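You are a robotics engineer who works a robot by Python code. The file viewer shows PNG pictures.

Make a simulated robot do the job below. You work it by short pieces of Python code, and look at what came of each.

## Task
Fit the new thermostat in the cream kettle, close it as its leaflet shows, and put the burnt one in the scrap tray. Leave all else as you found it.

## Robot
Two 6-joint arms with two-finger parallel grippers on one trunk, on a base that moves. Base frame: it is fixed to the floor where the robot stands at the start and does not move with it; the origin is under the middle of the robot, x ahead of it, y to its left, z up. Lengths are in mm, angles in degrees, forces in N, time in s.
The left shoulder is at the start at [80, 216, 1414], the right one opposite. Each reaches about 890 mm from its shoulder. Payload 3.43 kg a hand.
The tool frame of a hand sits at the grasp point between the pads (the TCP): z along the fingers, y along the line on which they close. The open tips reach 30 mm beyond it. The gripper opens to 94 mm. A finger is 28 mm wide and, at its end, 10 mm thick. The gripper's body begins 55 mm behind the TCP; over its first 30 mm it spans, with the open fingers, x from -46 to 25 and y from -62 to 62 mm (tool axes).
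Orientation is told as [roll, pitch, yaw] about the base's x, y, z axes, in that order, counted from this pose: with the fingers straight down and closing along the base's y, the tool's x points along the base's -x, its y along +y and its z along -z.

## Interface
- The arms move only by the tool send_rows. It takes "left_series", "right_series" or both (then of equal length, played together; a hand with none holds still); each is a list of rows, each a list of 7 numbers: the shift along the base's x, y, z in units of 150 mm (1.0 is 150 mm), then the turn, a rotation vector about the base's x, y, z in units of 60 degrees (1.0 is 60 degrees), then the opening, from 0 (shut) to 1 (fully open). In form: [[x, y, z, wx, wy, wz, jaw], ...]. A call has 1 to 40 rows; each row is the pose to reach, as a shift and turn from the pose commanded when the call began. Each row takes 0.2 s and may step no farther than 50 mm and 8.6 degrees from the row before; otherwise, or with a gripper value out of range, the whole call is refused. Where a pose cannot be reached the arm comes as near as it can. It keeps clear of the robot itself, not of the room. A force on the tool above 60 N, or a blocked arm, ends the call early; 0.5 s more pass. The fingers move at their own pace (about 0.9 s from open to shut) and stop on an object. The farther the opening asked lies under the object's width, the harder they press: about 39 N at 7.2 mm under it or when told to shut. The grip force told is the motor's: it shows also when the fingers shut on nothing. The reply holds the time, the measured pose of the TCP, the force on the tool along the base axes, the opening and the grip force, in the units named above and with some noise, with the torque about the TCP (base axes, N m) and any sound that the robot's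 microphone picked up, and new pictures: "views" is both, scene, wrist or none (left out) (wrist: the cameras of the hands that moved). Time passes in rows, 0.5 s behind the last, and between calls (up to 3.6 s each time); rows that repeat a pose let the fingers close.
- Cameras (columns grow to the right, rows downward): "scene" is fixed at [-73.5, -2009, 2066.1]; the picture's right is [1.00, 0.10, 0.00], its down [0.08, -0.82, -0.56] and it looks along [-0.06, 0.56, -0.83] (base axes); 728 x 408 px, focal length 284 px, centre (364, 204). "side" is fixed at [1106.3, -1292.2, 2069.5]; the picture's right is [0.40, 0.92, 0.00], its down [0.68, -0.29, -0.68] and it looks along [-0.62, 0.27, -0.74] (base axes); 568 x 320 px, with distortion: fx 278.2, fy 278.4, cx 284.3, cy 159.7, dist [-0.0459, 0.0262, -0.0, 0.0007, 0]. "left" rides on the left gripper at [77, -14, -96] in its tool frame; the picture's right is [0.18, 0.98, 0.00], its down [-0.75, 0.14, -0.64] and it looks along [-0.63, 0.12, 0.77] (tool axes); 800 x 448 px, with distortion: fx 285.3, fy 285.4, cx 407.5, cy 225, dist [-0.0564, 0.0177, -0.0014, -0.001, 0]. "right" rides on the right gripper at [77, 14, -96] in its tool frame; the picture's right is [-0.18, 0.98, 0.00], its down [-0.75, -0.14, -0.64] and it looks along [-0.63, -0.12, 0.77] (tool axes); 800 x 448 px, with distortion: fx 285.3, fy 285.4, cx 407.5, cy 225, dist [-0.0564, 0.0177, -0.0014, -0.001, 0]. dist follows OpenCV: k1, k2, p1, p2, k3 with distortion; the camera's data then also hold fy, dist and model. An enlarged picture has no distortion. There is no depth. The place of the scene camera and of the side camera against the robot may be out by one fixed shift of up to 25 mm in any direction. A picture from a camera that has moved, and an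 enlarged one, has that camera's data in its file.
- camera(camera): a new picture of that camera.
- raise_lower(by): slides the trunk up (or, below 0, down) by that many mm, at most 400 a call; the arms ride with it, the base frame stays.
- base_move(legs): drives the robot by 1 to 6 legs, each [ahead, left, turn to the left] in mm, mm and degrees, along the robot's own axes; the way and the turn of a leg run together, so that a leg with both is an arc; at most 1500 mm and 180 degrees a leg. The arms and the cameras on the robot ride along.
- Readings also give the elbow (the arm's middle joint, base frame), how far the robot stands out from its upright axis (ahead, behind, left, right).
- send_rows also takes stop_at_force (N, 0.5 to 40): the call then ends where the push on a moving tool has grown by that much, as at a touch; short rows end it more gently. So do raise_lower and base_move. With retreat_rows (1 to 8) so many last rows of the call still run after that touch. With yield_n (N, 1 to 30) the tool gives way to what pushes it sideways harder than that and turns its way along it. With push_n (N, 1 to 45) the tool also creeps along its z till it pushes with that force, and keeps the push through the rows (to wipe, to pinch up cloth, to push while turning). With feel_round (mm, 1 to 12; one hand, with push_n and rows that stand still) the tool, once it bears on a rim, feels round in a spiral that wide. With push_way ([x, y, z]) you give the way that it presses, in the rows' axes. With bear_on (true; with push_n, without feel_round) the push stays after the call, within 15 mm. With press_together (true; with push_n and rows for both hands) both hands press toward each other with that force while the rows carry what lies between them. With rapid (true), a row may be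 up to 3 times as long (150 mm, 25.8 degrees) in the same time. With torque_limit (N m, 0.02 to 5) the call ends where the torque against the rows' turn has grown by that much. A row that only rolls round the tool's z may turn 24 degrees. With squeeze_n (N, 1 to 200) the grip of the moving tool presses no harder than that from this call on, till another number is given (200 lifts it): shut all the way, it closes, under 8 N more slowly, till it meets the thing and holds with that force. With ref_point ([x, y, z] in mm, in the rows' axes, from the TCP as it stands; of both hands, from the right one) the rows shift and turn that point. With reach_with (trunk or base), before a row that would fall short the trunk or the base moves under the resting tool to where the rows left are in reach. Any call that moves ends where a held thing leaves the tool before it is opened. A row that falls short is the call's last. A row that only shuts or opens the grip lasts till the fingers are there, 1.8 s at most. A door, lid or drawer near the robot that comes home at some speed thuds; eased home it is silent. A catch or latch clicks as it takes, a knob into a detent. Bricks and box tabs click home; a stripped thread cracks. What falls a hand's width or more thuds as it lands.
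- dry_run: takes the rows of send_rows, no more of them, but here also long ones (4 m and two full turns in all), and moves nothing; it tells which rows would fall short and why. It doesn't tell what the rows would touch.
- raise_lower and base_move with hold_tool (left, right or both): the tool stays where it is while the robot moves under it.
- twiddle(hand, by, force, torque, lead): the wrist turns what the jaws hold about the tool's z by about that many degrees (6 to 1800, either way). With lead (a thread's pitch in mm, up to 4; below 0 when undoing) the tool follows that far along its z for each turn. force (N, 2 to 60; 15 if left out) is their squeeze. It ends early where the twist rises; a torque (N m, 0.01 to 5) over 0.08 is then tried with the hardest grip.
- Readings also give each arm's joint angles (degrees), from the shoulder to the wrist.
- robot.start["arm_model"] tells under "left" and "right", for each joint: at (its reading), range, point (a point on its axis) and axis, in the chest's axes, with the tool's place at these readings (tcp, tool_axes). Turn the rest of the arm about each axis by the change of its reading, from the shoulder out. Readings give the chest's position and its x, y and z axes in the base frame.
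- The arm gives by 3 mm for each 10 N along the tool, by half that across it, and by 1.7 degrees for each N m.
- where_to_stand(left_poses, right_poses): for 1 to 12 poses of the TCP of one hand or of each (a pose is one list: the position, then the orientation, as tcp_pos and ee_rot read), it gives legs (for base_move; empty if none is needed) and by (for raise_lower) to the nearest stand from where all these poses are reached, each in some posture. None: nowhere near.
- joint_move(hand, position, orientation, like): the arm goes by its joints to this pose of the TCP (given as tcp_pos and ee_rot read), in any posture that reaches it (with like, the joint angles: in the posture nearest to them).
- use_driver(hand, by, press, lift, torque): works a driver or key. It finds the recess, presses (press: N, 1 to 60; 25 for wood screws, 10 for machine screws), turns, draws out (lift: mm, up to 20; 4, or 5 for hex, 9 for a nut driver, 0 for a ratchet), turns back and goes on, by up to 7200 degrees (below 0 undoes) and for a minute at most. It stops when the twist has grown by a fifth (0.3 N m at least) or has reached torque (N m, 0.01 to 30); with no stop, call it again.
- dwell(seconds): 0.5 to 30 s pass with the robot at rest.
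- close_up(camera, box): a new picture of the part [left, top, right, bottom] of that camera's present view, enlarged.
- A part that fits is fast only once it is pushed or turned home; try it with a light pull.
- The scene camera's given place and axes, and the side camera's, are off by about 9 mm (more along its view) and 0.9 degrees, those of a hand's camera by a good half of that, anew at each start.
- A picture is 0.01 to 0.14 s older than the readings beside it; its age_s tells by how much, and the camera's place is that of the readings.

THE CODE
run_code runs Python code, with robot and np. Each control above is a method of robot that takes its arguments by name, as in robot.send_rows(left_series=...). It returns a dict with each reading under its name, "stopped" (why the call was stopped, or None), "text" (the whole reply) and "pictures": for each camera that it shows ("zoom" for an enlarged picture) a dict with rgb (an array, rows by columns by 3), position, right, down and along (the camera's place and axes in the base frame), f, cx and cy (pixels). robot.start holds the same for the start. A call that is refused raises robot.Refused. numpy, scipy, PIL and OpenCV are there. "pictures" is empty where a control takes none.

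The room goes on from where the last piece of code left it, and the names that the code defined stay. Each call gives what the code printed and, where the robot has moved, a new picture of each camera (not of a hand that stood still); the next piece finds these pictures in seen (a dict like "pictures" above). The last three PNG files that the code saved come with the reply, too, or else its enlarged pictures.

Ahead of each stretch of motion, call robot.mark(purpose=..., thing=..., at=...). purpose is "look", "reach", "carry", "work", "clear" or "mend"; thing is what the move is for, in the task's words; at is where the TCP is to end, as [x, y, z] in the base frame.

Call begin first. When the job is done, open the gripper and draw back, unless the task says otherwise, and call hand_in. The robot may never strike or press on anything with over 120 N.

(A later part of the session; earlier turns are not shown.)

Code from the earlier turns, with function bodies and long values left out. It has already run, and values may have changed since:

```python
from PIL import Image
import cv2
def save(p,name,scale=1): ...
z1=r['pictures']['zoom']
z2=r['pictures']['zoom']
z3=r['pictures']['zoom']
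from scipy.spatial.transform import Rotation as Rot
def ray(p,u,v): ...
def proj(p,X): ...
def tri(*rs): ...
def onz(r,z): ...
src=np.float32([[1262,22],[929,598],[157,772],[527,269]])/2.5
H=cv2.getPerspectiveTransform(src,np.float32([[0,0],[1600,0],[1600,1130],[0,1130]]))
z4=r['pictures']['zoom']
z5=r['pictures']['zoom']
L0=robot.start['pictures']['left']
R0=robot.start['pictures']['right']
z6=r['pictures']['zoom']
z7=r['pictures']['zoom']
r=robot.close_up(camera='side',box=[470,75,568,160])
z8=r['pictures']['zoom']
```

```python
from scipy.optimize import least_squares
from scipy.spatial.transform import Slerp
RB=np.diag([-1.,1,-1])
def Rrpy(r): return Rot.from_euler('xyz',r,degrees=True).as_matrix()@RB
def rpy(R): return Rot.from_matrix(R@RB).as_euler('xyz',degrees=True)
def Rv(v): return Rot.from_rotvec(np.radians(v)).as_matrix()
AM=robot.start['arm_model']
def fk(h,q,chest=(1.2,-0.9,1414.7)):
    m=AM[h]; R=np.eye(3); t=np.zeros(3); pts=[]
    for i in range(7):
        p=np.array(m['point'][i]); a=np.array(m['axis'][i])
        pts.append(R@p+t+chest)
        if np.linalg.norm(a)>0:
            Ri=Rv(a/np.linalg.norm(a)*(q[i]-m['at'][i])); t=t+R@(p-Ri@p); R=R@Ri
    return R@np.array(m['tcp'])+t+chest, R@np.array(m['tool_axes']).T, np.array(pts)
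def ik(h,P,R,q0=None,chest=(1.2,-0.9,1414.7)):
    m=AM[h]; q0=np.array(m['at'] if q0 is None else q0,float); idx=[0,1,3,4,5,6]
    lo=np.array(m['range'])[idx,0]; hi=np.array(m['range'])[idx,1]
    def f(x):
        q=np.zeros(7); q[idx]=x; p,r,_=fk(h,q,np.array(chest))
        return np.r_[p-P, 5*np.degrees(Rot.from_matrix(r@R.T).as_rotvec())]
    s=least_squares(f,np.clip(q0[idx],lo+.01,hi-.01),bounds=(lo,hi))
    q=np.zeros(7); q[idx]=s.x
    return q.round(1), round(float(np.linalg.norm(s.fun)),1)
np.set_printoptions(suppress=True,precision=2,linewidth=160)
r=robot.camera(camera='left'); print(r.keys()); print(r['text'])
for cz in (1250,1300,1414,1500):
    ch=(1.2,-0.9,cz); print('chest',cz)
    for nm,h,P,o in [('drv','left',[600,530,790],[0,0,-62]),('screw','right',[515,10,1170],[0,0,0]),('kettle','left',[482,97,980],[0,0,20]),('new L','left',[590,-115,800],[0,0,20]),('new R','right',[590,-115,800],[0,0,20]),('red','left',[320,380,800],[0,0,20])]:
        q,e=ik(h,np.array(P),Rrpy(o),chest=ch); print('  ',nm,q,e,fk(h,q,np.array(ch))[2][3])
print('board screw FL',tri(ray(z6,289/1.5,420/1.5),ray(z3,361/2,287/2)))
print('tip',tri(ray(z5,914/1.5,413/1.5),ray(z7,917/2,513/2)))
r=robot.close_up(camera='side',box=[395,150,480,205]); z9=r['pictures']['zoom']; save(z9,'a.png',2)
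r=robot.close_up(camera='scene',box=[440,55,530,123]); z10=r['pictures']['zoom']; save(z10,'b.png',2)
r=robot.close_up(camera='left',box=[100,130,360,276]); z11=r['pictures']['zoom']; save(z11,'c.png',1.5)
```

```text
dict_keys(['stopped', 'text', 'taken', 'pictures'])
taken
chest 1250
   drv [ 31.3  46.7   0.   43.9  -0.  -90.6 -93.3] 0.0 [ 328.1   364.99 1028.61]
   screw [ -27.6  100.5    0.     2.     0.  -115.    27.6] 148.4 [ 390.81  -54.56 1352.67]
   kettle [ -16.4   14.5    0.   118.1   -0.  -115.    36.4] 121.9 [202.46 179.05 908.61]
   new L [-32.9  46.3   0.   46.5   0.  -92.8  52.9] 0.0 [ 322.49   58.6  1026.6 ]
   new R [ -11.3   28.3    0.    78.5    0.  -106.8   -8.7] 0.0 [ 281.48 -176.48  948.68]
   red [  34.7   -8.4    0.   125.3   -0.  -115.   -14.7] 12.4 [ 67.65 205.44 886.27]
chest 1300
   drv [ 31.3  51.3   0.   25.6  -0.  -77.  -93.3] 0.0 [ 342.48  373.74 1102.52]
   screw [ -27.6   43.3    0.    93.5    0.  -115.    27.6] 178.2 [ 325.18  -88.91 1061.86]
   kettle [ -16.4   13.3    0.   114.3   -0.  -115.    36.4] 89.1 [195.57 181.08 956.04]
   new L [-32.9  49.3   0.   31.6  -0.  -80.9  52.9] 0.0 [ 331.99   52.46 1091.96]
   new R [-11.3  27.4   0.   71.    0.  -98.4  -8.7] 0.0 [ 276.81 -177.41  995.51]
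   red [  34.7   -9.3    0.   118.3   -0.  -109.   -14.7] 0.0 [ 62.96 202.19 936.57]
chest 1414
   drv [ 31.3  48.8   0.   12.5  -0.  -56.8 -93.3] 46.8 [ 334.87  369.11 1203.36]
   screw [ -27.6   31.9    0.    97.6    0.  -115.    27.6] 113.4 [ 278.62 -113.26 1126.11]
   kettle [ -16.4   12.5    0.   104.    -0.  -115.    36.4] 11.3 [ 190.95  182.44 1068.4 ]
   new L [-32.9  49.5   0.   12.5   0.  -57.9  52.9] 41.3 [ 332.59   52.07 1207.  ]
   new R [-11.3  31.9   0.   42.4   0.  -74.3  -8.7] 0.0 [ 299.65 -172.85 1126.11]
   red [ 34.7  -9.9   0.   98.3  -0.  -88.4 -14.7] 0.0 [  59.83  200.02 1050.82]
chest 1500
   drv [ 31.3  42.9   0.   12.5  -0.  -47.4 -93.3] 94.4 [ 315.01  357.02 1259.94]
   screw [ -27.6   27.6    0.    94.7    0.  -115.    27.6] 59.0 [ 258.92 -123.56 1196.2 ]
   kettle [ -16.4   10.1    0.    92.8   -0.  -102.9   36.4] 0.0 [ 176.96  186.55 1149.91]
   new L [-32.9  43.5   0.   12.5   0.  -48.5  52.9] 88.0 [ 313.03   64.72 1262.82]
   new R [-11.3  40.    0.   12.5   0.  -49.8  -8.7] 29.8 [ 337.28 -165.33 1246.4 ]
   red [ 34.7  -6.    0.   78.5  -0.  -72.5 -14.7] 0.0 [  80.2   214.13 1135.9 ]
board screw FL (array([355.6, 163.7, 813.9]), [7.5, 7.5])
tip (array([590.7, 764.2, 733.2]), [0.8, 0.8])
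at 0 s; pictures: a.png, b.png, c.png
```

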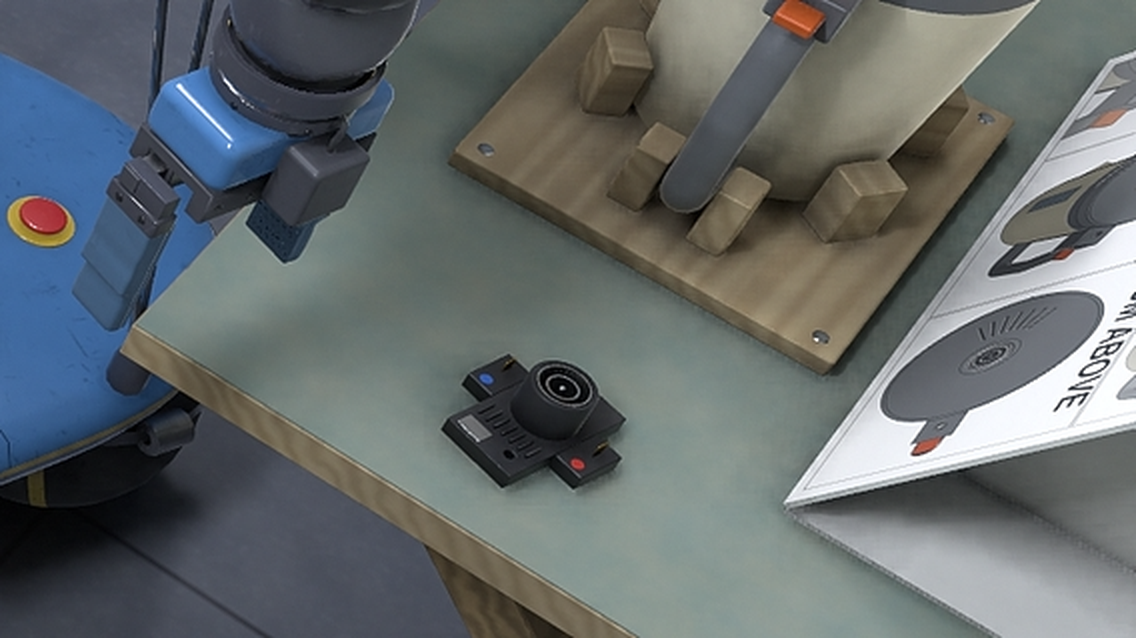

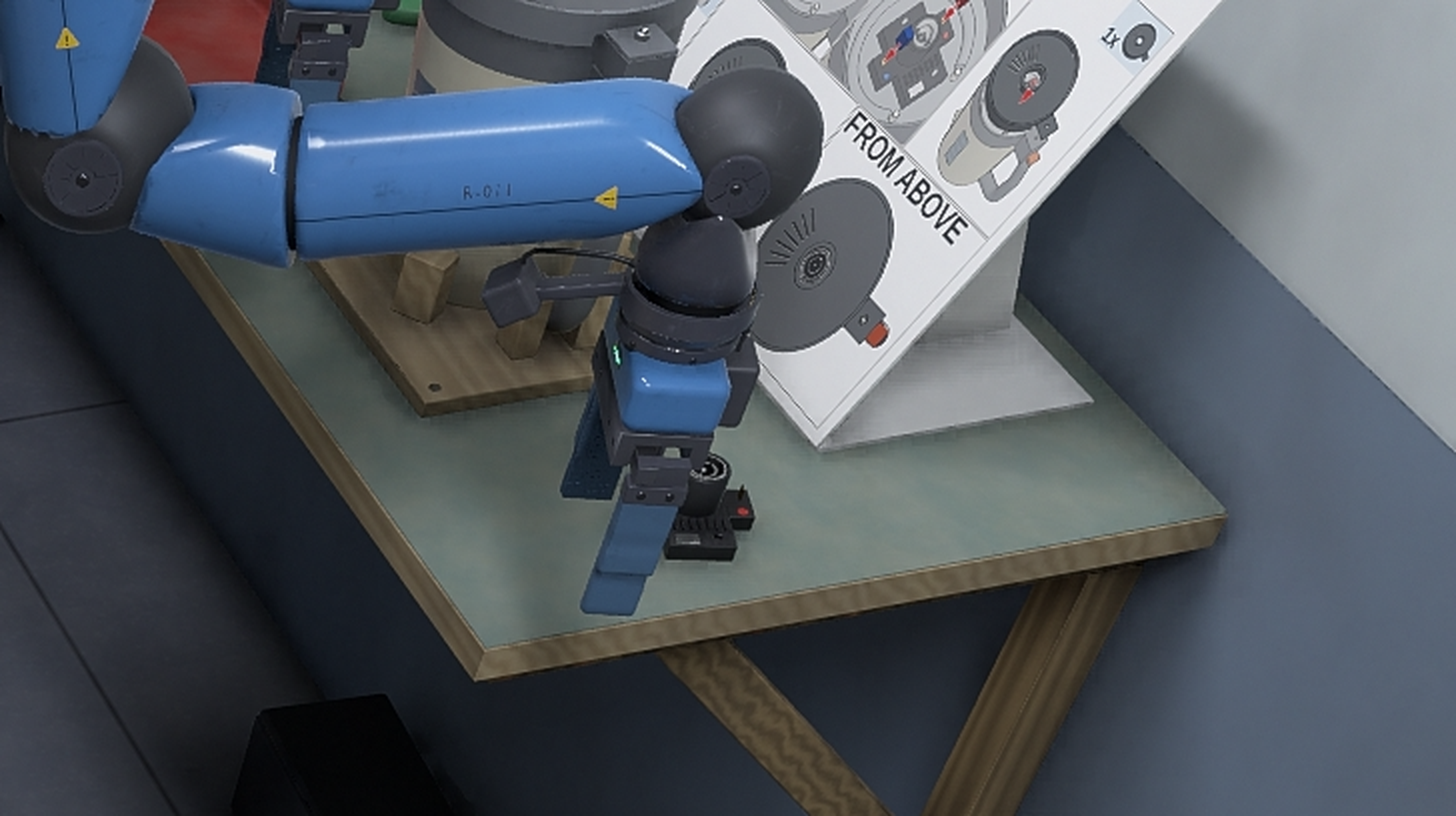

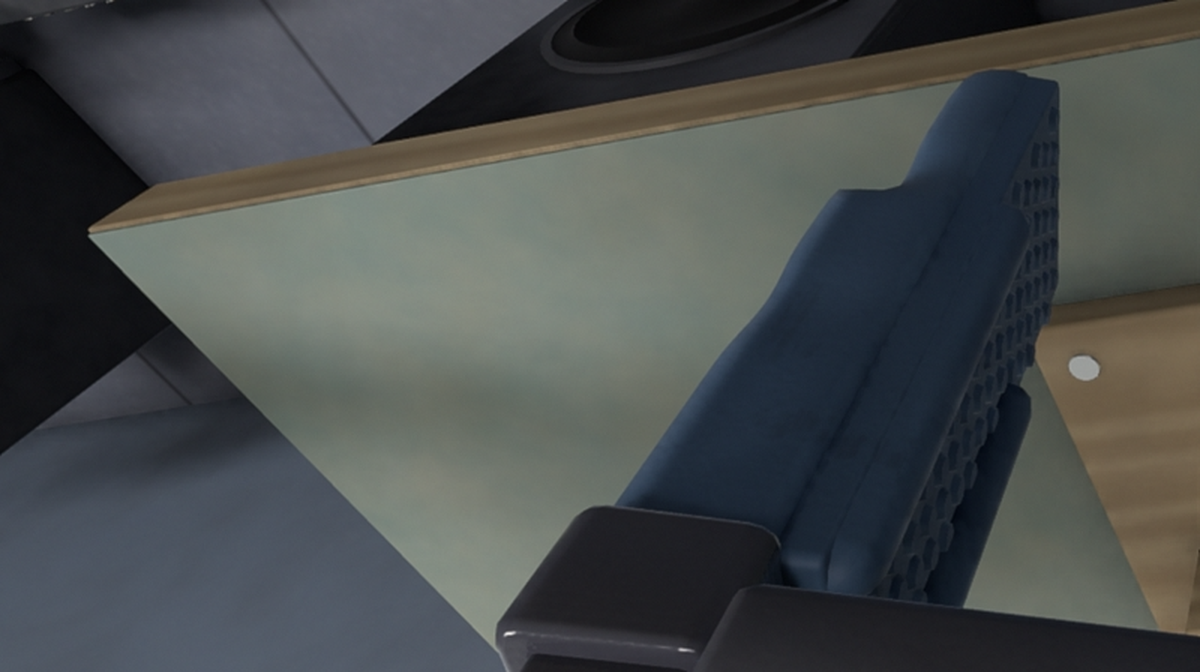

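```python
r=robot.close_up(camera='right',box=[400,30,500,86]); z12=r['pictures']['zoom']; save(z12,'a.png',1)
r=robot.close_up(camera='right',box=[640,150,800,290]); z13=r['pictures']['zoom']; save(z13,'b.png',1)
obs0=[('corner','left',z11,89/1.5,234/1.5),('corner','right',R0,445.5,62.5),('corner','side',z9,134/2,326/2),('corner','scene',z10,484/2,650/2),
('sFR','left',z11,1084/1.5,368/1.5),('sFR','side',z9,486/2,150/2),('sFR','scene',z10,434/2,386/2),
('sFL','left',z6,289/1.5,420/1.5),('sFL','side',z3,361/2,287/2),
('pin','right',z4,597/1.5,463/1.5),('pin','side',z9,562/2,387/2),('pin','scene',z10,708/2,470/2),
('blue','right',z4,488/1.5,218/1.5),('blue','side',z9,486/2,379/2),
('reddot','side',z9,577/2,464/2),('reddot','scene',z10,742/2,511/2),
('tip','left',z5,914/1.5,413/1.5),('tip','scene',z7,917/2,513/2),
('screw','scene',z1,421/2,392/2),('screw','side',z3,561/2,275/2),
('hub','scene',z1,352/2,309/2),('hub','side',z3,650/2,168/2),
('TL','scene',z1,617/2,32/2),('TL','side',z2,1262/2.5,22/2.5),('TR','scene',z1,974/2,354/2),('TR','side',z2,929/2.5,598/2.5),('BR','scene',z1,585/2,784/2),('BR','side',z2,157/2.5,772/2.5),
('g2','left',z5,735/1.5,180/1.5),('g2','side',z3,935/2,227/2),('g3','left',z5,465/1.5,347/1.5),('g3','side',z3,1039/2,320/2),('g0','left',z5,272/1.5,297/1.5),('g0','side',z3,920/2,350/2),
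]
cams=['left','right','side','scene']; names=sorted({o[0] for o in obs0})
def res0(x):
    C=x[:24].reshape(4,6); P=x[24:].reshape(-1,3); out=[]
    for n,c,p,u,v in obs0:
        i=cams.index(c); o,d=ray(p,u,v); o=o+C[i,:3]; d=Rv(C[i,3:])@d
        w=P[names.index(n)]-o; out+=list(np.cross(w/np.linalg.norm(w),d)/(0.003 if i<2 else 0.0007))
    out+=list((C/np.array([[3]*3+[.3]*3]*2+[[15]*3+[.6]*3]*2)).ravel())
    g=lambda n:P[names.index(n)]
    out+=[g('sFR')[2]-g('sFL')[2],g('TL')[2]-g('TR')[2],(g('tip')[2]-g('corner')[2]-10)/4,g('g2')[2]-g('g3')[2],g('g2')[2]-g('g0')[2],(g('g2')[2]-g('corner')[2]-13)/3,(g('BR')[2]-g('corner')[2]-3)/2,g('blue')[2]-g('reddot')[2]]
    return np.array(out)
x0=np.r_[np.zeros(24),np.concatenate([tri(*[ray(*o[2:]) for o in obs0 if o[0]==n])[0] for n in names])]
s=least_squares(res0,x0); print(s.cost); C0=s.x[:24].reshape(4,6); print(C0)
for n,p in zip(names,s.x[24:].reshape(-1,3)): print(n,p)
def cray(c,p,u,v):
    i=cams.index(c); o,d=ray(p,u,v); return o+C0[i,:3],Rv(C0[i,3:])@d
zb=s.x[24:].reshape(-1,3)[names.index('corner')][2]
print('ferrule',onz(cray('left',z5,555/1.5,487/1.5),zb+13),'red',[onz(cray('left',L0,u,v),zb+20) for u,v in [(665,132),(633,236),(790,212)]])
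```

```text
7.294872354995402
[[-2.79 -1.66  2.67  0.14  0.02 -0.23]
 [ 2.81  1.54 -2.57 -0.02 -0.01 -0.06]
 [ 1.49  4.86 -4.12 -0.6  -0.17 -0.12]
 [-2.09 -2.02  1.66 -0.06  0.18  0.43]]
BR [668.72 -48.56 779.17]
TL [ 660.53  400.86 1038.74]
TR [ 810.74    8.82 1038.78]
blue [ 554.97 -134.53  787.35]
corner [ 449.62 -263.77  774.92]
g0 [516.39 410.86 786.65]
g2 [453.49 496.07 786.77]
g3 [527.85 484.14 786.91]
hub [473.9  127.08 988.25]
pin [ 583.53 -124.77  809.87]
reddot [ 612.19 -131.34  787.12]
sFL [362.11 171.11 789.04]
sFR [436.52 -25.52 788.97]
screw [507.85  36.82 984.82]
tip [537.15 649.21 784.37]
ferrule [587.3 567.4 787.9] red [array([289.8, 263.6, 794.9]), array([407. , 321.5, 794.9]), array([343.3, 473.4, 794.9])]
at 0 s; pictures: a.png, b.png
```

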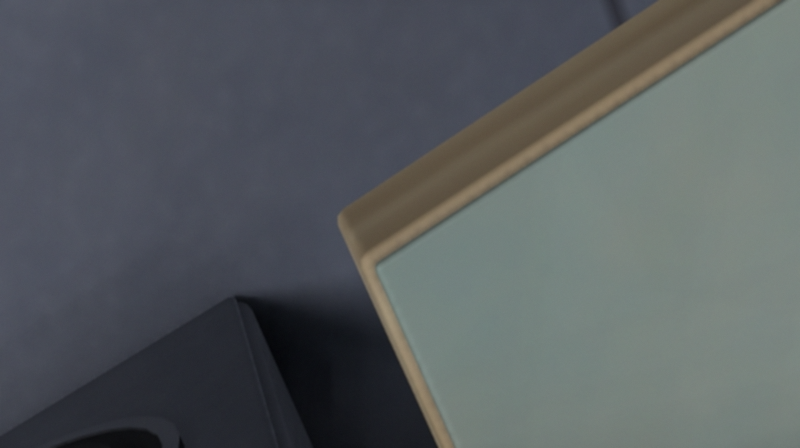

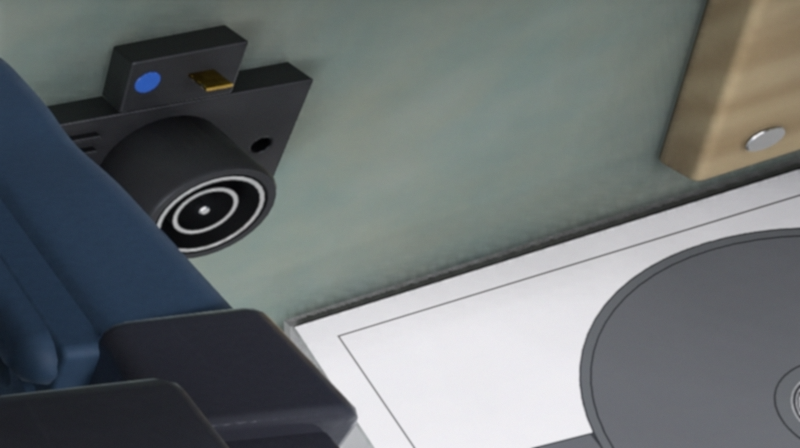

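```python
for i in range(4):
    p=robot.camera(camera='left')['pictures']['left']; print(p['position'],np.array(p['along'])*100,np.array(p['right'])*100)
for z in (1050,1100,1150,1180,1210):
    for d in range(380,690,10):
        q,e=ik('right',np.array([81+d,-216,z]),Rrpy([0,0,0]),chest=(1.2,-.9,1505))
        if e<.1: print(z,d,q); break
def Rxz(x,z):
    z=np.array(z,float);z/=np.linalg.norm(z);x=np.array(x,float);x-=z*(x@z);x/=np.linalg.norm(x);return np.stack([x,np.cross(z,x),z],1)
RLh=Rxz([0,1,-1],[0,-1,-1]); RRh=Rxz([-1,0,0],[0,1,-1])
for P in ([400,30,-400],[450,30,-400],[450,0,-380]):
    P=np.array(P,float)
    print(ik('left',P,RLh,chest=(0,0,0)),ik('right',P-55*RRh[:,2],RRh,chest=(0,0,0)),ik('right',P-140*RRh[:,2],RRh,chest=(0,0,0)))
print(ik('right',np.array([430,-220,-340]),RRh,chest=(0,0,0)))
S0=robot.start['pictures']['scene']
for nm,u,v,z in [('spk1',430,179,250),('spk1b',396,190,250),('big',470,152,400),('big floor',458,180,0),('base',405,172,0),('base',360,150,0),('bench2',286,188,850)]: print(nm,onz(cray('scene',S0,u,v),z))
```

```text
[ 241.8   20.5 1033.4] [ 63.18  11.87 -76.6 ] [-18.56  98.26  -0.1 ]
[ 241.8   20.5 1033.4] [ 63.18  11.87 -76.6 ] [-18.56  98.26  -0.1 ]
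[ 241.8   20.5 1033.4] [ 63.18  11.87 -76.6 ] [-18.56  98.26  -0.1 ]
[ 241.8   20.5 1033.4] [ 63.18  11.87 -76.6 ] [-18.56  98.26  -0.1 ]
1050 410 [  -0.1   11.     0.   103.5    0.  -114.6    0.1]
1100 510 [  -0.1   28.7    0.    86.2    0.  -114.9    0.1]
1150 570 [  -0.    41.     0.    73.6    0.  -114.6    0. ]
1180 600 [  -0.    48.1    0.    65.7    0.  -113.8    0. ]
1210 620 [  -0.    53.8    0.    59.9    0.  -113.7    0. ]
(array([  -7.2,   -2.4,    0. ,  118.8,   46.2, -103.6,  -66.1]), 0.0) (array([ -10.9,    0.7,    0. ,  123. ,   46.4, -106.3,   31.7]), 0.0) (array([  -1. ,    2.8,    0. ,  130.1,   53.6, -115. ,   33.9]), 20.6)
(array([  -6.3,    5.2,    0. ,  110.1,   46.3, -103.4,  -67.5]), 0.0) (array([  -9.5,    7.9,    0. ,  114.2,   46.6, -106.1,   29.6]), 0.0) (array([  -0.6,   10.5,    0. ,  120.9,   53.1, -115. ,   32.4]), 15.8)
(array([ -10.8,    6.9,    0. ,  111.8,   45.4, -102.9,  -62.1]), 0.0) (array([  -4.9,    8.9,    0. ,  117. ,   49.2, -111.4,   29.8]), 0.0) (array([   3.5,   10.3,    0. ,  122.4,   55.9, -115. ,   31.7]), 36.4)
(array([  20.7,    3.9,    0. ,  116.1,   54.4, -115. ,   10. ]), 65.2)
spk1 [ 299.5 -487.9  250. ]
spk1b [  27.4 -629.5  250. ]
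big [ 595.5 -298.4  400. ]
big floor [ 609.5 -263.4    0. ]
base [ 117.2 -217.1    0. ]
base [-340.9   26.1    0. ]
bench2 [ -595.5 -1133.7   850. ]
at 0 s; pictures: none, as the robot has not moved
```

```python
from scipy.interpolate import PchipInterpolator, CubicSpline
ST=dict(robot.start); JAW={'left':1.0,'right':1.0}; LOG=[]
def pose(h): return np.array(ST[h+'_tcp_pos'],float),Rrpy(ST[h+'_ee_rot'])
def upd(r,show=True,hs=('left','right')):
    ST.update({k:v for k,v in r.items() if k!='pictures'}); LOG.append(r)
    if show:
        print('t',r.get('time'),'stopped',r['stopped'],'chest',r.get('chest position'))
        for h in hs: print(' ',h,r[h+'_tcp_pos'],r[h+'_ee_rot'],'F',r[h+'_contact_force'],'T',r[h+'_torque'],'w',r[h+'_width'],'g',r[h+'_grip_force'],'q',r[h+'_joint angles'])
        for k in r:
            if k not in robot.start: print('  *',k,r[k])
    return r
def mkpath(h,wps):
    P0,R0_=pose(h); Ps=[P0];Vs=[np.zeros(3)];J=[JAW[h]]; Rs=[R0_]
    for w in wps:
        Ps.append(np.array(w[0],float)); R=w[1] if len(w)>1 and w[1] is not None else Rs[-1]
        R=np.array(R,float); R=Rrpy(R) if R.shape==(3,) else R; Rs.append(R)
        Vs.append(np.degrees(Rot.from_matrix(R@R0_.T).as_rotvec())); J.append(w[2] if len(w)>2 else J[-1])
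    Y=np.c_[np.array(Ps)-P0,Vs,J]
    d=np.maximum(np.hypot(np.linalg.norm(np.diff(Y[:,:3],axis=0),axis=1),5.5*np.linalg.norm(np.diff(Y[:,3:6],axis=0),axis=1)),1e-2)
    s=np.r_[0,np.cumsum(d)]; f=PchipInterpolator(s,Y); Z=f(np.linspace(0,s[-1],600))
    d=np.maximum(np.linalg.norm(np.diff(Z[:,:3],axis=0),axis=1),5.5*np.linalg.norm(np.diff(Z[:,3:6],axis=0),axis=1))+1e-6
    return np.r_[0,np.cumsum(d)],Z
def prof(n):
    w=np.minimum(np.minimum(np.arange(1,n+1),np.arange(n,0,-1)),3.); return np.cumsum(w)/w.sum()
def plan(left=None,right=None,v=40,n=None):
    pp={h:mkpath(h,w) for h,w in (('left',left),('right',right)) if w}
    L=max(p[0][-1] for p in pp.values())
    if n is None:
        n=2
        while np.diff(np.r_[0,prof(n)]).max()*L>v: n+=1
    out={}
    for h,(s,Z) in pp.items():
        u=prof(n)*s[-1]; M=np.stack([np.interp(u,s,Z[:,k]) for k in range(7)],1)
        M[:,:3]/=150;M[:,3:6]/=60;M[:,6]=np.clip(M[:,6],0,1); out[h+'_series']=M.tolist()
    return out
def go(left=None,right=None,v=40,n=None,tail=None,dry=False,**kw):
    a=plan(left,right,v,n)
    for k in a:
        for j in (tail or []): a[k].append(a[k][-1][:6]+[a[k][-1][6] if j is None else j])
    if dry: print(len(list(a.values())[0]),robot.dry_run(**a)['text']); return
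    r=robot.send_rows(**a,**kw)
    for k in a: JAW[k[:-7]]=a[k][-1][6]
    return upd(r,hs=[k[:-7] for k in a])
PIC={}
def shot(name,cam,box=None,file=None,scale=1):
    p=(robot.camera(camera=cam)['pictures'][cam] if box is None else robot.close_up(camera=cam,box=[int(round(b)) for b in box])['pictures']['zoom'])
    p=dict(p); p['cam']=cam
    if cam in('left','right'): p['P'],p['R']=pose(cam); p['t']=ST['time']
    PIC[name]=p
    if file: save(p,file,scale)
    return p
Lw=[([305,160,945],[0,0,-8]),([350,300,965],[0,0,-25]),([460,440,975],[0,0,-45],.8),([595,550,960],[0,0,-59],.6)]
Rw=[([420,-270,1020],[30,-30,0],.65)]
go(left=Lw,right=Rw,dry=True)
```

```text
18 left hand would fall short: row 7, 8, 9, 10, 11, 12, 13, 14 (row 7: joint 5 at its end (1 is at the shoulder); short by 40.0 mm and 5.0 degrees; another posture of the arm reaches the last pose; with reach_with the robot looks for a place from which the rows are in reach)
at 0 s; pictures: scene, side
```

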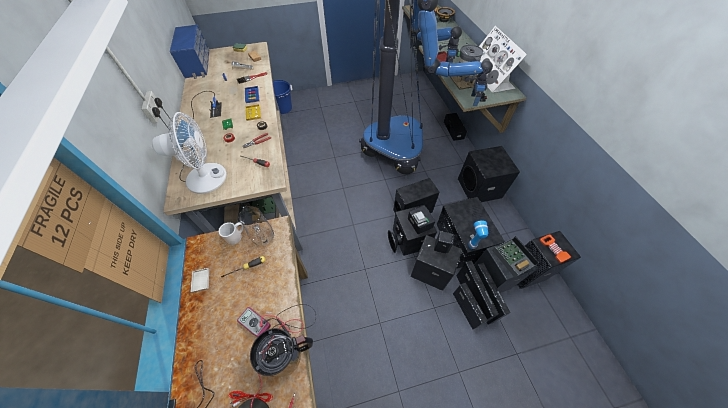

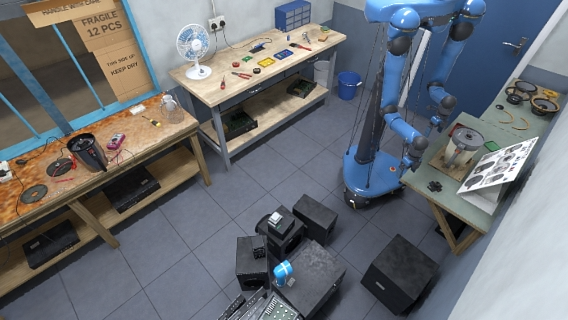

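```python
KC=np.array([474,127.])
def check(h,wps,step=2):
    a=plan(**{h:wps})[h+'_series']; P0,R0_=pose(h); q=ST[h+'_joint angles']
    c=np.array(ST['chest position']); A=np.array(ST['chest axes']).T
    for i,row in enumerate(a):
        row=np.array(row); P=P0+150*row[:3]; R=Rv(60*row[3:6])@R0_
        q,e=ik(h,A.T@(P-c),A.T@R,q,chest=(0,0,0))
        if i%step==0 or i==len(a)-1 or e>0.2: print(i,P.round(),q,e,'dk',np.linalg.norm(P[:2]-KC).round())
Lw=[([295,160,912],[0,0,-8]),([345,300,918],[0,0,-25]),([460,440,945],[0,0,-45],.8),([595,550,950],[0,0,-59],.6)]
check('left',Lw); check('right',Rw)
go(left=Lw,right=Rw,dry=True)
```

```text
0 [314.  48. 934.] [ -35.6   -9.2    0.   121.8    0.1 -112.5   35. ] 0.0 dk 179.0
2 [299. 111. 918.] [ -25.6  -17.2    0.   125.6    0.  -108.3   21.4] 0.0 dk 176.0
4 [298. 190. 912.] [  -6.6  -21.2    0.   127.5   -0.  -106.3   -4.2] 0.0 dk 187.0
6 [326. 264. 916.] [  11.3  -15.8    0.   124.1   -0.  -108.3  -31.5] 0.0 dk 201.0
8 [365. 333. 923.] [  22.7   -6.2    0.   116.8   -0.  -110.6  -52.3] 0.0 dk 233.0
10 [415. 394. 937.] [  28.2    5.3    0.   106.7   -0.  -112.   -66.7] 0.0 dk 273.0
12 [471. 450. 946.] [  31.2   17.3    0.    92.1   -0.  -109.4  -77.6] 0.0 dk 323.0
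14 [531. 503. 949.] [  32.6   30.5    0.    72.    -0.  -102.5  -85.8] 0.0 dk 380.0
16 [584. 542. 950.] [ 33.1  44.9   0.   46.5  -0.  -91.4 -91.2] 0.0 dk 430.0
17 [595. 550. 950.] [ 33.1  49.    0.   38.6  -0.  -87.6 -92.1] 0.0 dk 440.0
0 [ 477. -296.  906.] [  12.3    7.4    0.    98.3    2.  -104.5  -12.4] 0.0 dk 423.0
2 [ 460. -288.  939.] [  17.2    2.6    0.   109.3   12.8 -105.3  -15.9] 0.0 dk 415.0
4 [ 440. -279.  980.] [  24.2   -2.1    0.   118.9   27.3 -105.7  -19.6] 0.0 dk 407.0
6 [ 423. -272. 1013.] [  30.7   -5.3    0.   124.3   40.2 -106.   -22.3] 0.0 dk 402.0
7 [ 420. -270. 1020.] [  32.    -5.9    0.   125.2   42.9 -106.1  -22.8] 0.0 dk 401.0
18 every row is in reach
at 0 s; pictures: scene, side
```

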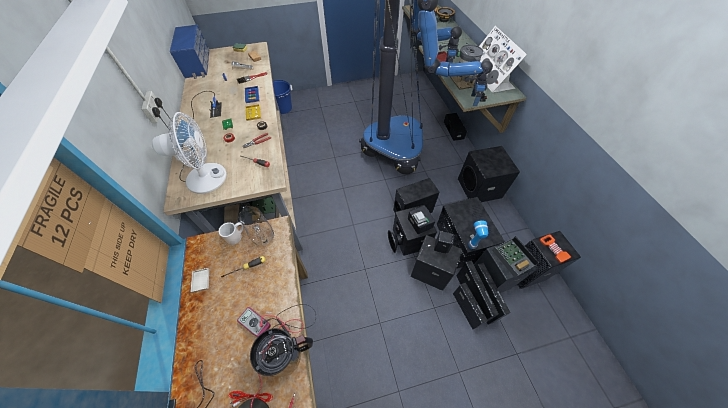

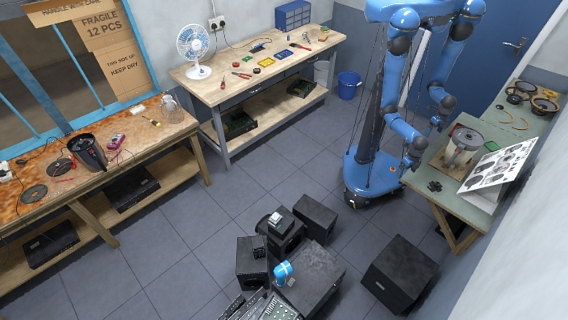

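```python
for nm,p,c in [('z4',z4,'right'),('z5',z5,'left'),('z6',z6,'left'),('z11',z11,'left'),('z12',z12,'right'),('z13',z13,'right'),('L0',L0,'left'),('R0',R0,'right')]:
    p=dict(p); p['cam']=c; p['P'],p['R']=pose(c); p['t']=0; PIC[nm]=p
robot.mark(purpose='reach',thing='screwdriver',at=[600,546,807])
r=go(left=Lw,right=Rw)
shot('L1','left'); shot('R1','right')
```

```text
t 4.2 stopped None chest [1.0, -0.7, 1414.7]
  left [593.4, 548.8, 949.8] [0.1, 0.1, -58.9] F [0.1, -0.9, 0.1] T [0.02, 0.03, 0.0] w 57.9 g 0.0 q [33.0, 47.9, 0.0, 40.8, -0.1, -88.6, -91.8]
  right [419.7, -271.9, 1020.1] [30.1, -30.0, -0.3] F [-0.4, 0.2, 0.0] T [0.02, 0.03, 0.0] w 60.0 g 0.0 q [32.2, -5.6, 0.0, 125.2, 43.0, -106.4, -22.5]
  * left joints allow a turn about the tool's z of [80.0, -260.0]
  * right joints allow a turn about the tool's z of [190.0, -150.0]
at 4 s; pictures: scene, right, left, side
```

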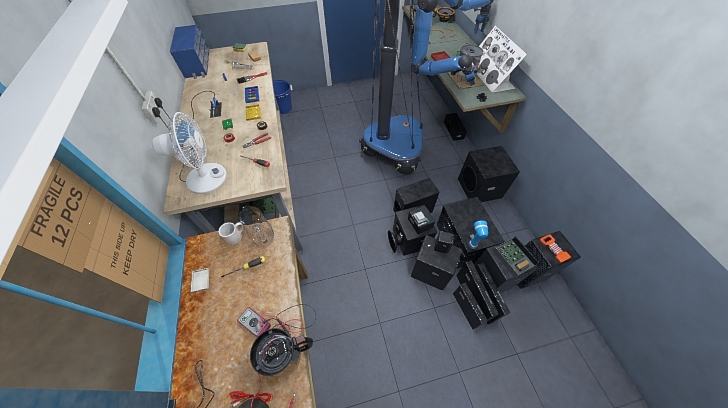

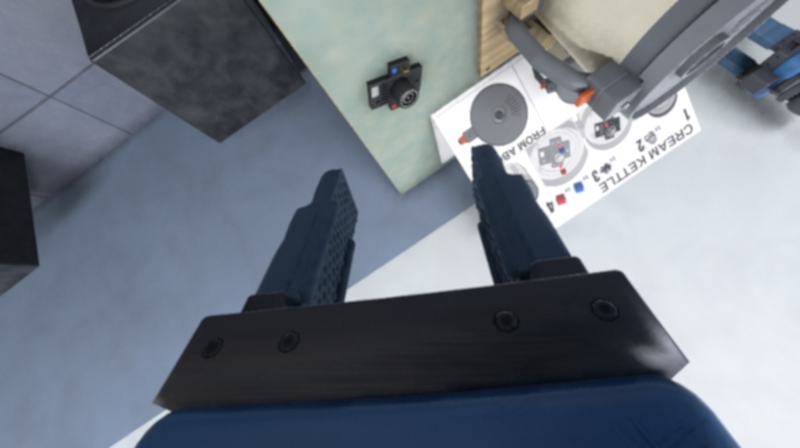

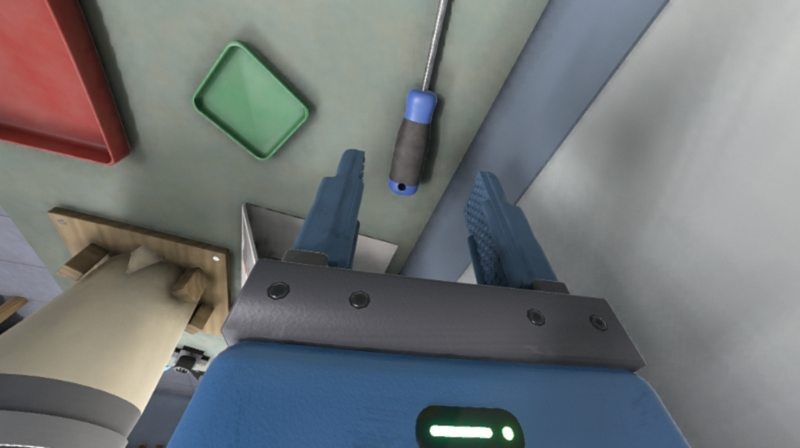

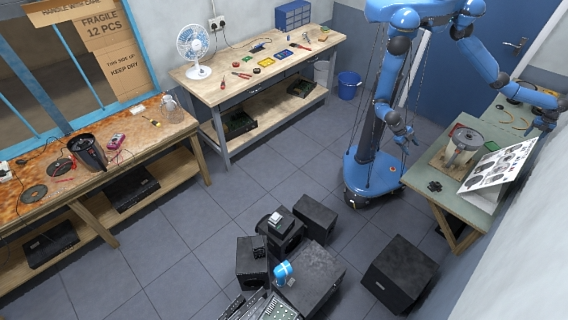

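```python
shot('L1d','left',[340,70,500,200],'a.png',1.5)
shot('R1l','right',[510,95,650,185],'b.png',1.5)
shot('R1t','right',[330,48,464,123],'c.png',1.5)
shot('L1g','left',[150,30,370,165]); shot('L1b','left',[40,180,260,300]); shot('L1t','left',[120,325,254,400]); shot('R1k','right',[560,40,694,115]); shot('R1b','right',[420,50,554,125])
```

```text
at 4 s; pictures: a.png, b.png, c.png
```

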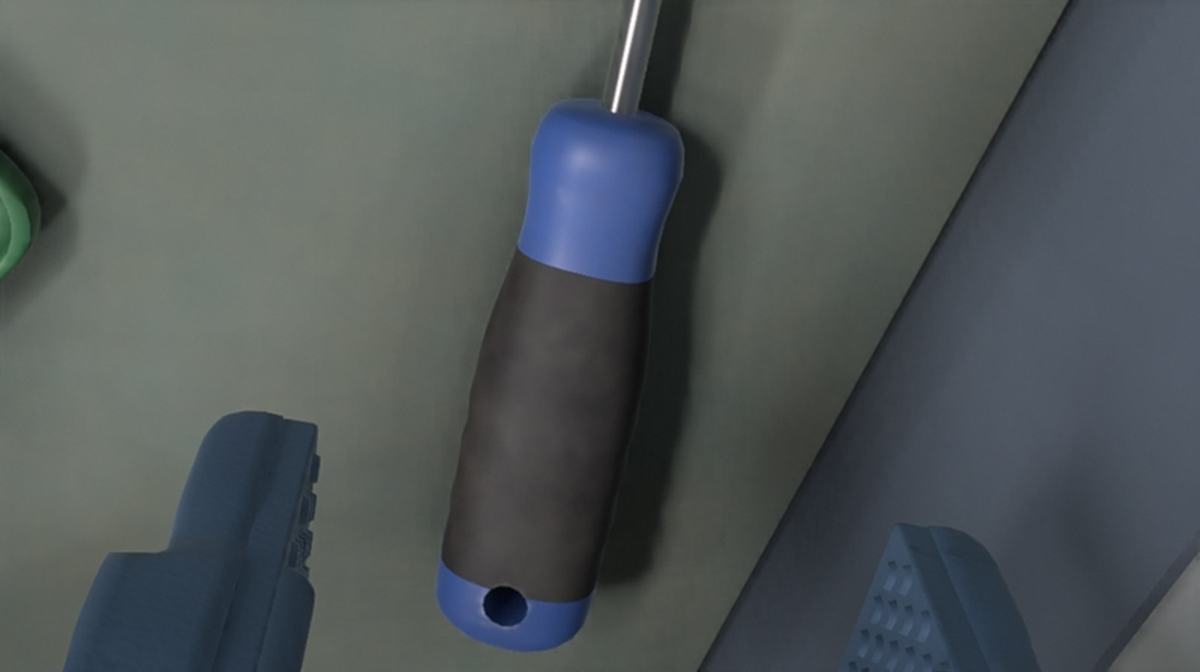

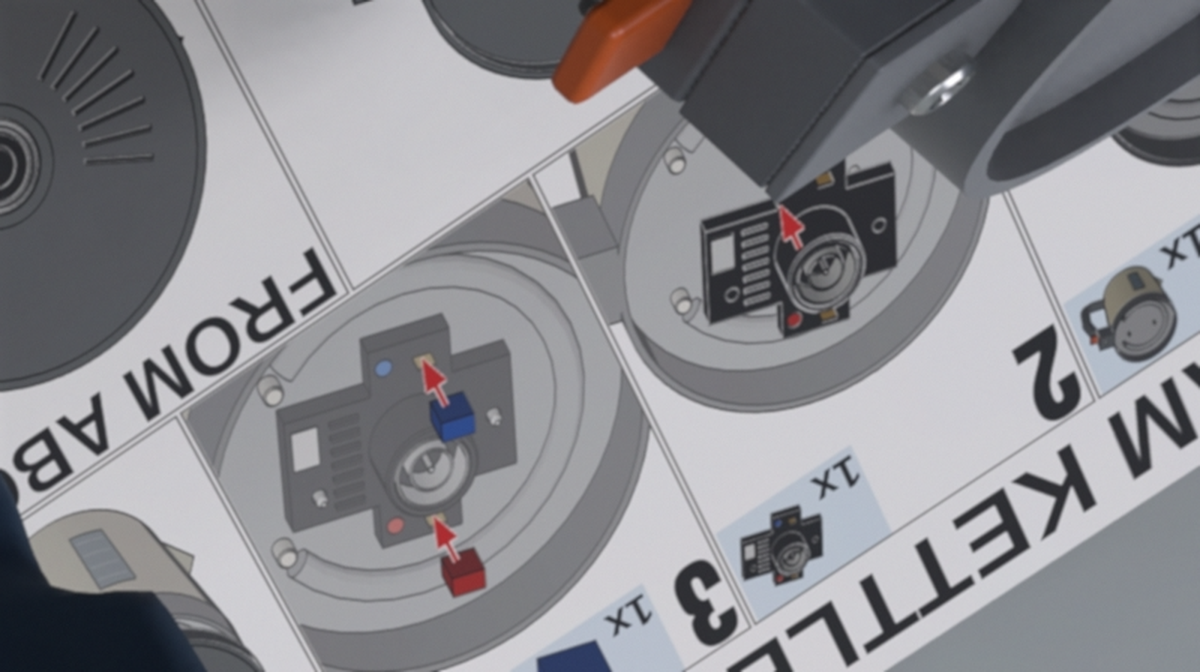

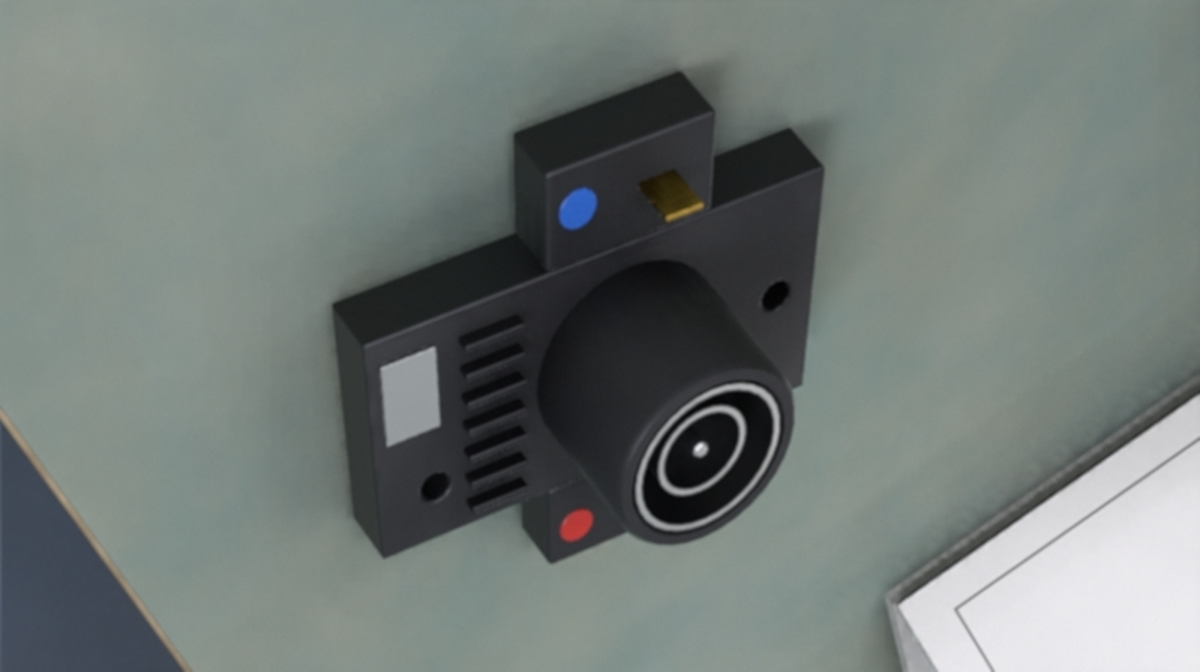

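```python
save(PIC['L1b'],'a.png',1.5); save(PIC['R1k'],'b.png',1.5); save(PIC['R1b'],'c.png',1.5)
```

```text
at 4 s; pictures: a.png, b.png, c.png
```

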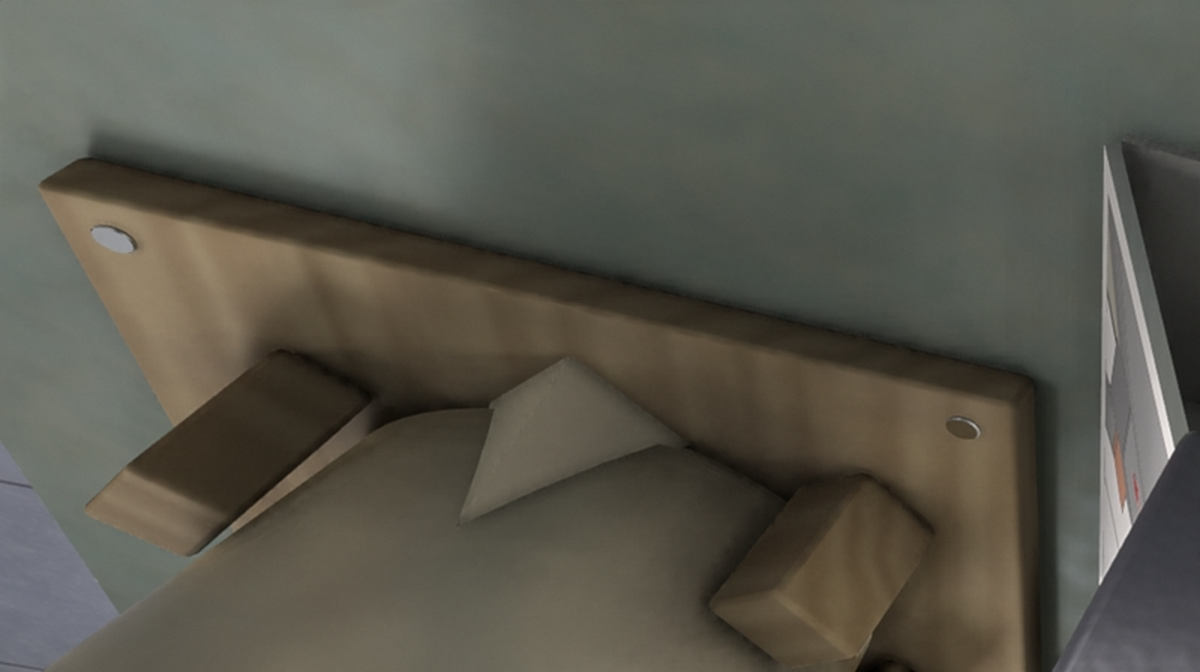

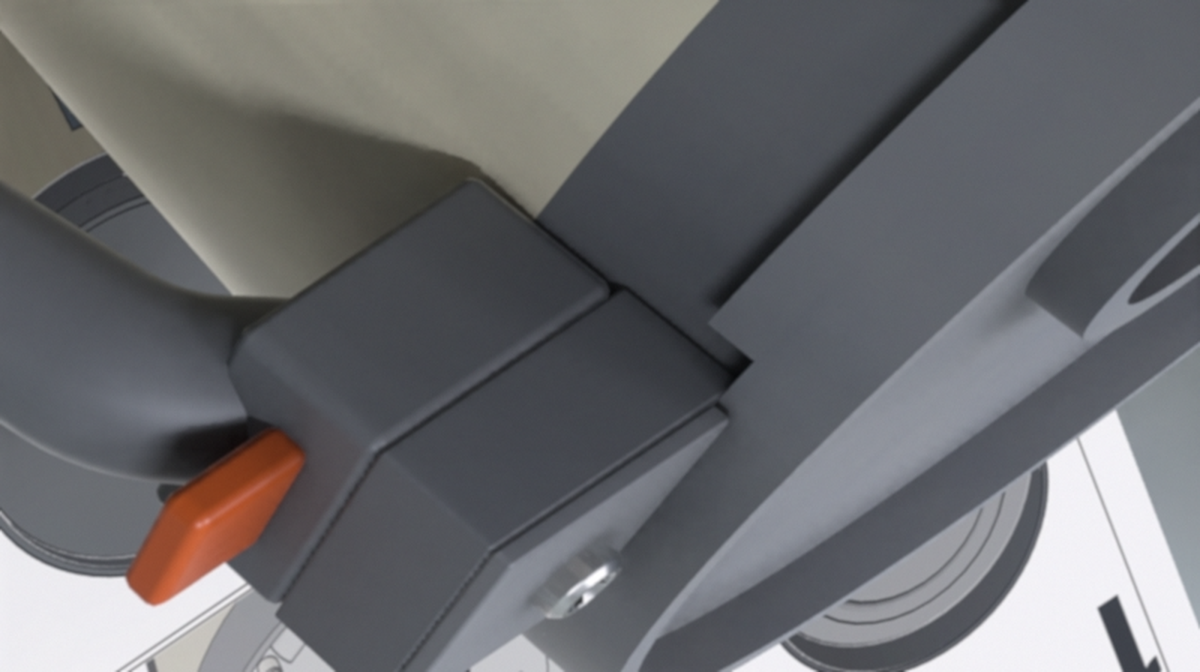

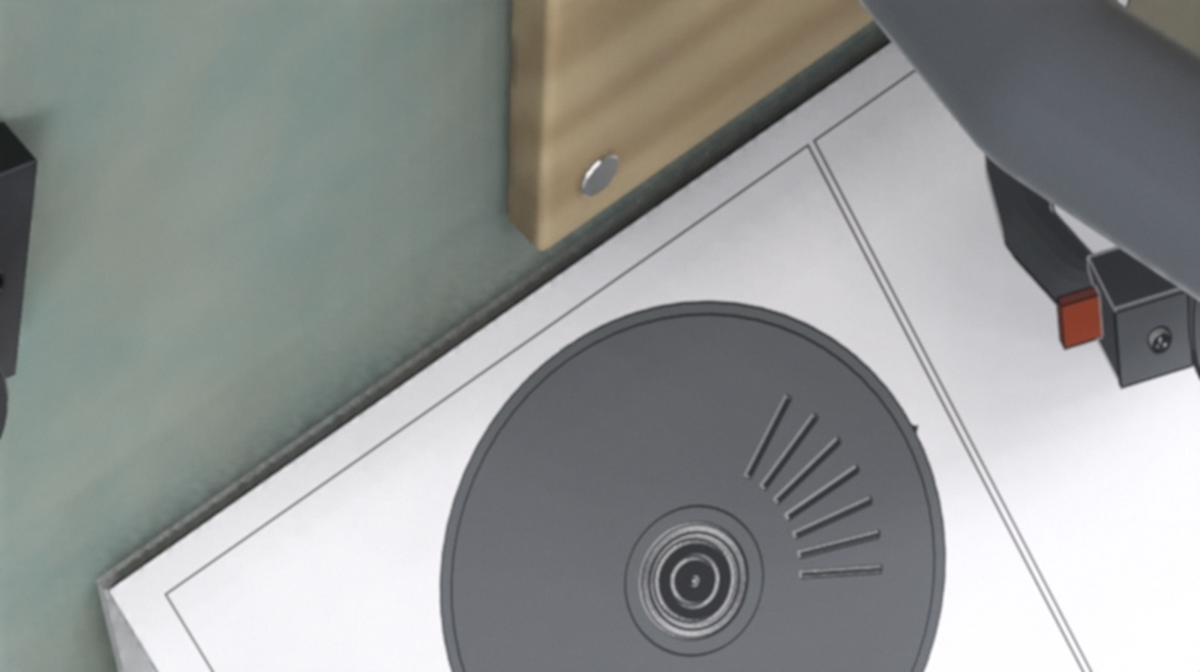

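```python
OBS=[]
def ob(pic,sc,**kw):
    for n,(u,v) in kw.items(): OBS.append((n,pic,(u+.5)/sc-.5,(v+.5)/sc-.5))
ob('z11',1.5,corner=(89,234),sFR=(1084,368)); ob('z12',1,corner=(371,261)); ob('z6',1.5,sFL=(289,420))
ob('z4',1.5,pin=(597,463),blue=(488,218),h1=(706,338),tc1=(804,213),tc2=(680,141),tc3=(460,182)); ob('z13',1,sBR=(766,139),lf=(339,335))
ob('R1t',1.5,pin=(700,449),blue=(578,208),h1=(776,295),tc1=(823,167),tc2=(714,111),tc3=(548,175),lf=(956,609))
ob('R1b',1.5,sBR=(601,175),lf=(166,595)); ob('L1b',1.5,sFL=(113,240),sBL=(963,428))
CAL={'left':np.zeros(6),'right':np.zeros(6)}
def hray(p,u,v,cal=None,extra=None):
    if isinstance(p,str): p=PIC[p]
    c=CAL[p['cam']] if cal is None else cal
    o,d=ray(p,u,v); R=p['R']
    return o+R@c[:3], R@Rv(c[3:])@R.T@d
def cpic(p):
    if isinstance(p,str): p=PIC[p]
    c=CAL[p['cam']]; R=p['R']; Q=R@Rv(c[3:])@R.T; q=dict(p); q['position']=p['position']+R@c[:3]
    for k in('right','down','along'): q[k]=Q@p[k]
    return q
for n in sorted({o[0] for o in OBS}):
    rs=[hray(*o[1:]) for o in OBS if o[0]==n]
    if len(rs)>1: print(n,tri(*rs))
print('ferrule',tri(hray('z5',556/1.5,487/1.5),hray('L1d',620/1.5,108/1.5)))
print('band',tri(hray('z5',462/1.5,508/1.5),hray('L1d',586/1.5,263/1.5)))
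for z in (786,790):
    print(z,[onz(hray('L1d',u/1.5,v/1.5),z) for u,v in [(644,0),(620,108),(531,155),(684,165),(518,247),(654,279),(470,400),(638,420),(440,560),(594,596),(507,648)]],onz(hray('z5',914/1.5,413/1.5),z))
shot('R1s4','right',[480,140,600,215],'a.png',1.5)
save(PIC['L1t'],'b.png',1.5)
shot('sd1','side',[455,160,525,200],'c.png',2.5)
```

```text
blue (array([ 554.6, -133.5,  785.4]), [1.0, 1.0])
corner (array([ 450.7, -262.5,  772.5]), [3.6, 3.6])
h1 (array([581.5, -96.4, 786.5]), [1.0, 1.0])
lf (array([663.5, -48.3, 792.8]), [1.1, 0.6, 0.5])
pin (array([ 580.7, -125.7,  810.9]), [1.1, 1.1])
sBR (array([601.8,  38.1, 790.8]), [0.9, 0.9])
sFL (array([364.5, 170.3, 788.9]), [1.6, 1.6])
tc1 (array([560.9, -90.8, 786.8]), [1.0, 1.0])
tc2 (array([ 546.3, -111.2,  785.7]), [1.1, 1.1])
tc3 (array([ 548.7, -138.1,  784.2]), [1.0, 1.0])
ferrule (array([591.2, 568.6, 785. ]), [3.8, 3.8])
band (array([604.6, 546. , 786.9]), [3.2, 3.2])
786 [array([586.1, 581.2, 786. ]), array([594.4, 567. , 786. ]), array([588.2, 551.4, 786. ]), array([609. , 567.7, 786. ]), array([596.8, 538.2, 786. ]), array([619. , 550.3, 786. ]), array([609. , 510.4, 786. ]), array([635.9, 528.9, 786. ]), array([626.9, 479.5, 786. ]), array([656.6, 494.4, 786. ]), array([651.6, 472.3, 786. ])] [529.8 635.  786. ]
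790 [array([585.4, 581.6, 790. ]), array([593.6, 567.6, 790. ]), array([587.5, 552.2, 790. ]), array([607.9, 568.3, 790. ]), array([596. , 539.3, 790. ]), array([617.8, 551.1, 790. ]), array([608. , 511.9, 790. ]), array([634.4, 530.1, 790. ]), array([625.6, 481.5, 790. ]), array([654.8, 496.1, 790. ]), array([649.8, 474.4, 790. ])] [525.2 625.1 790. ]
at 4 s; pictures: a.png, b.png, c.png
```

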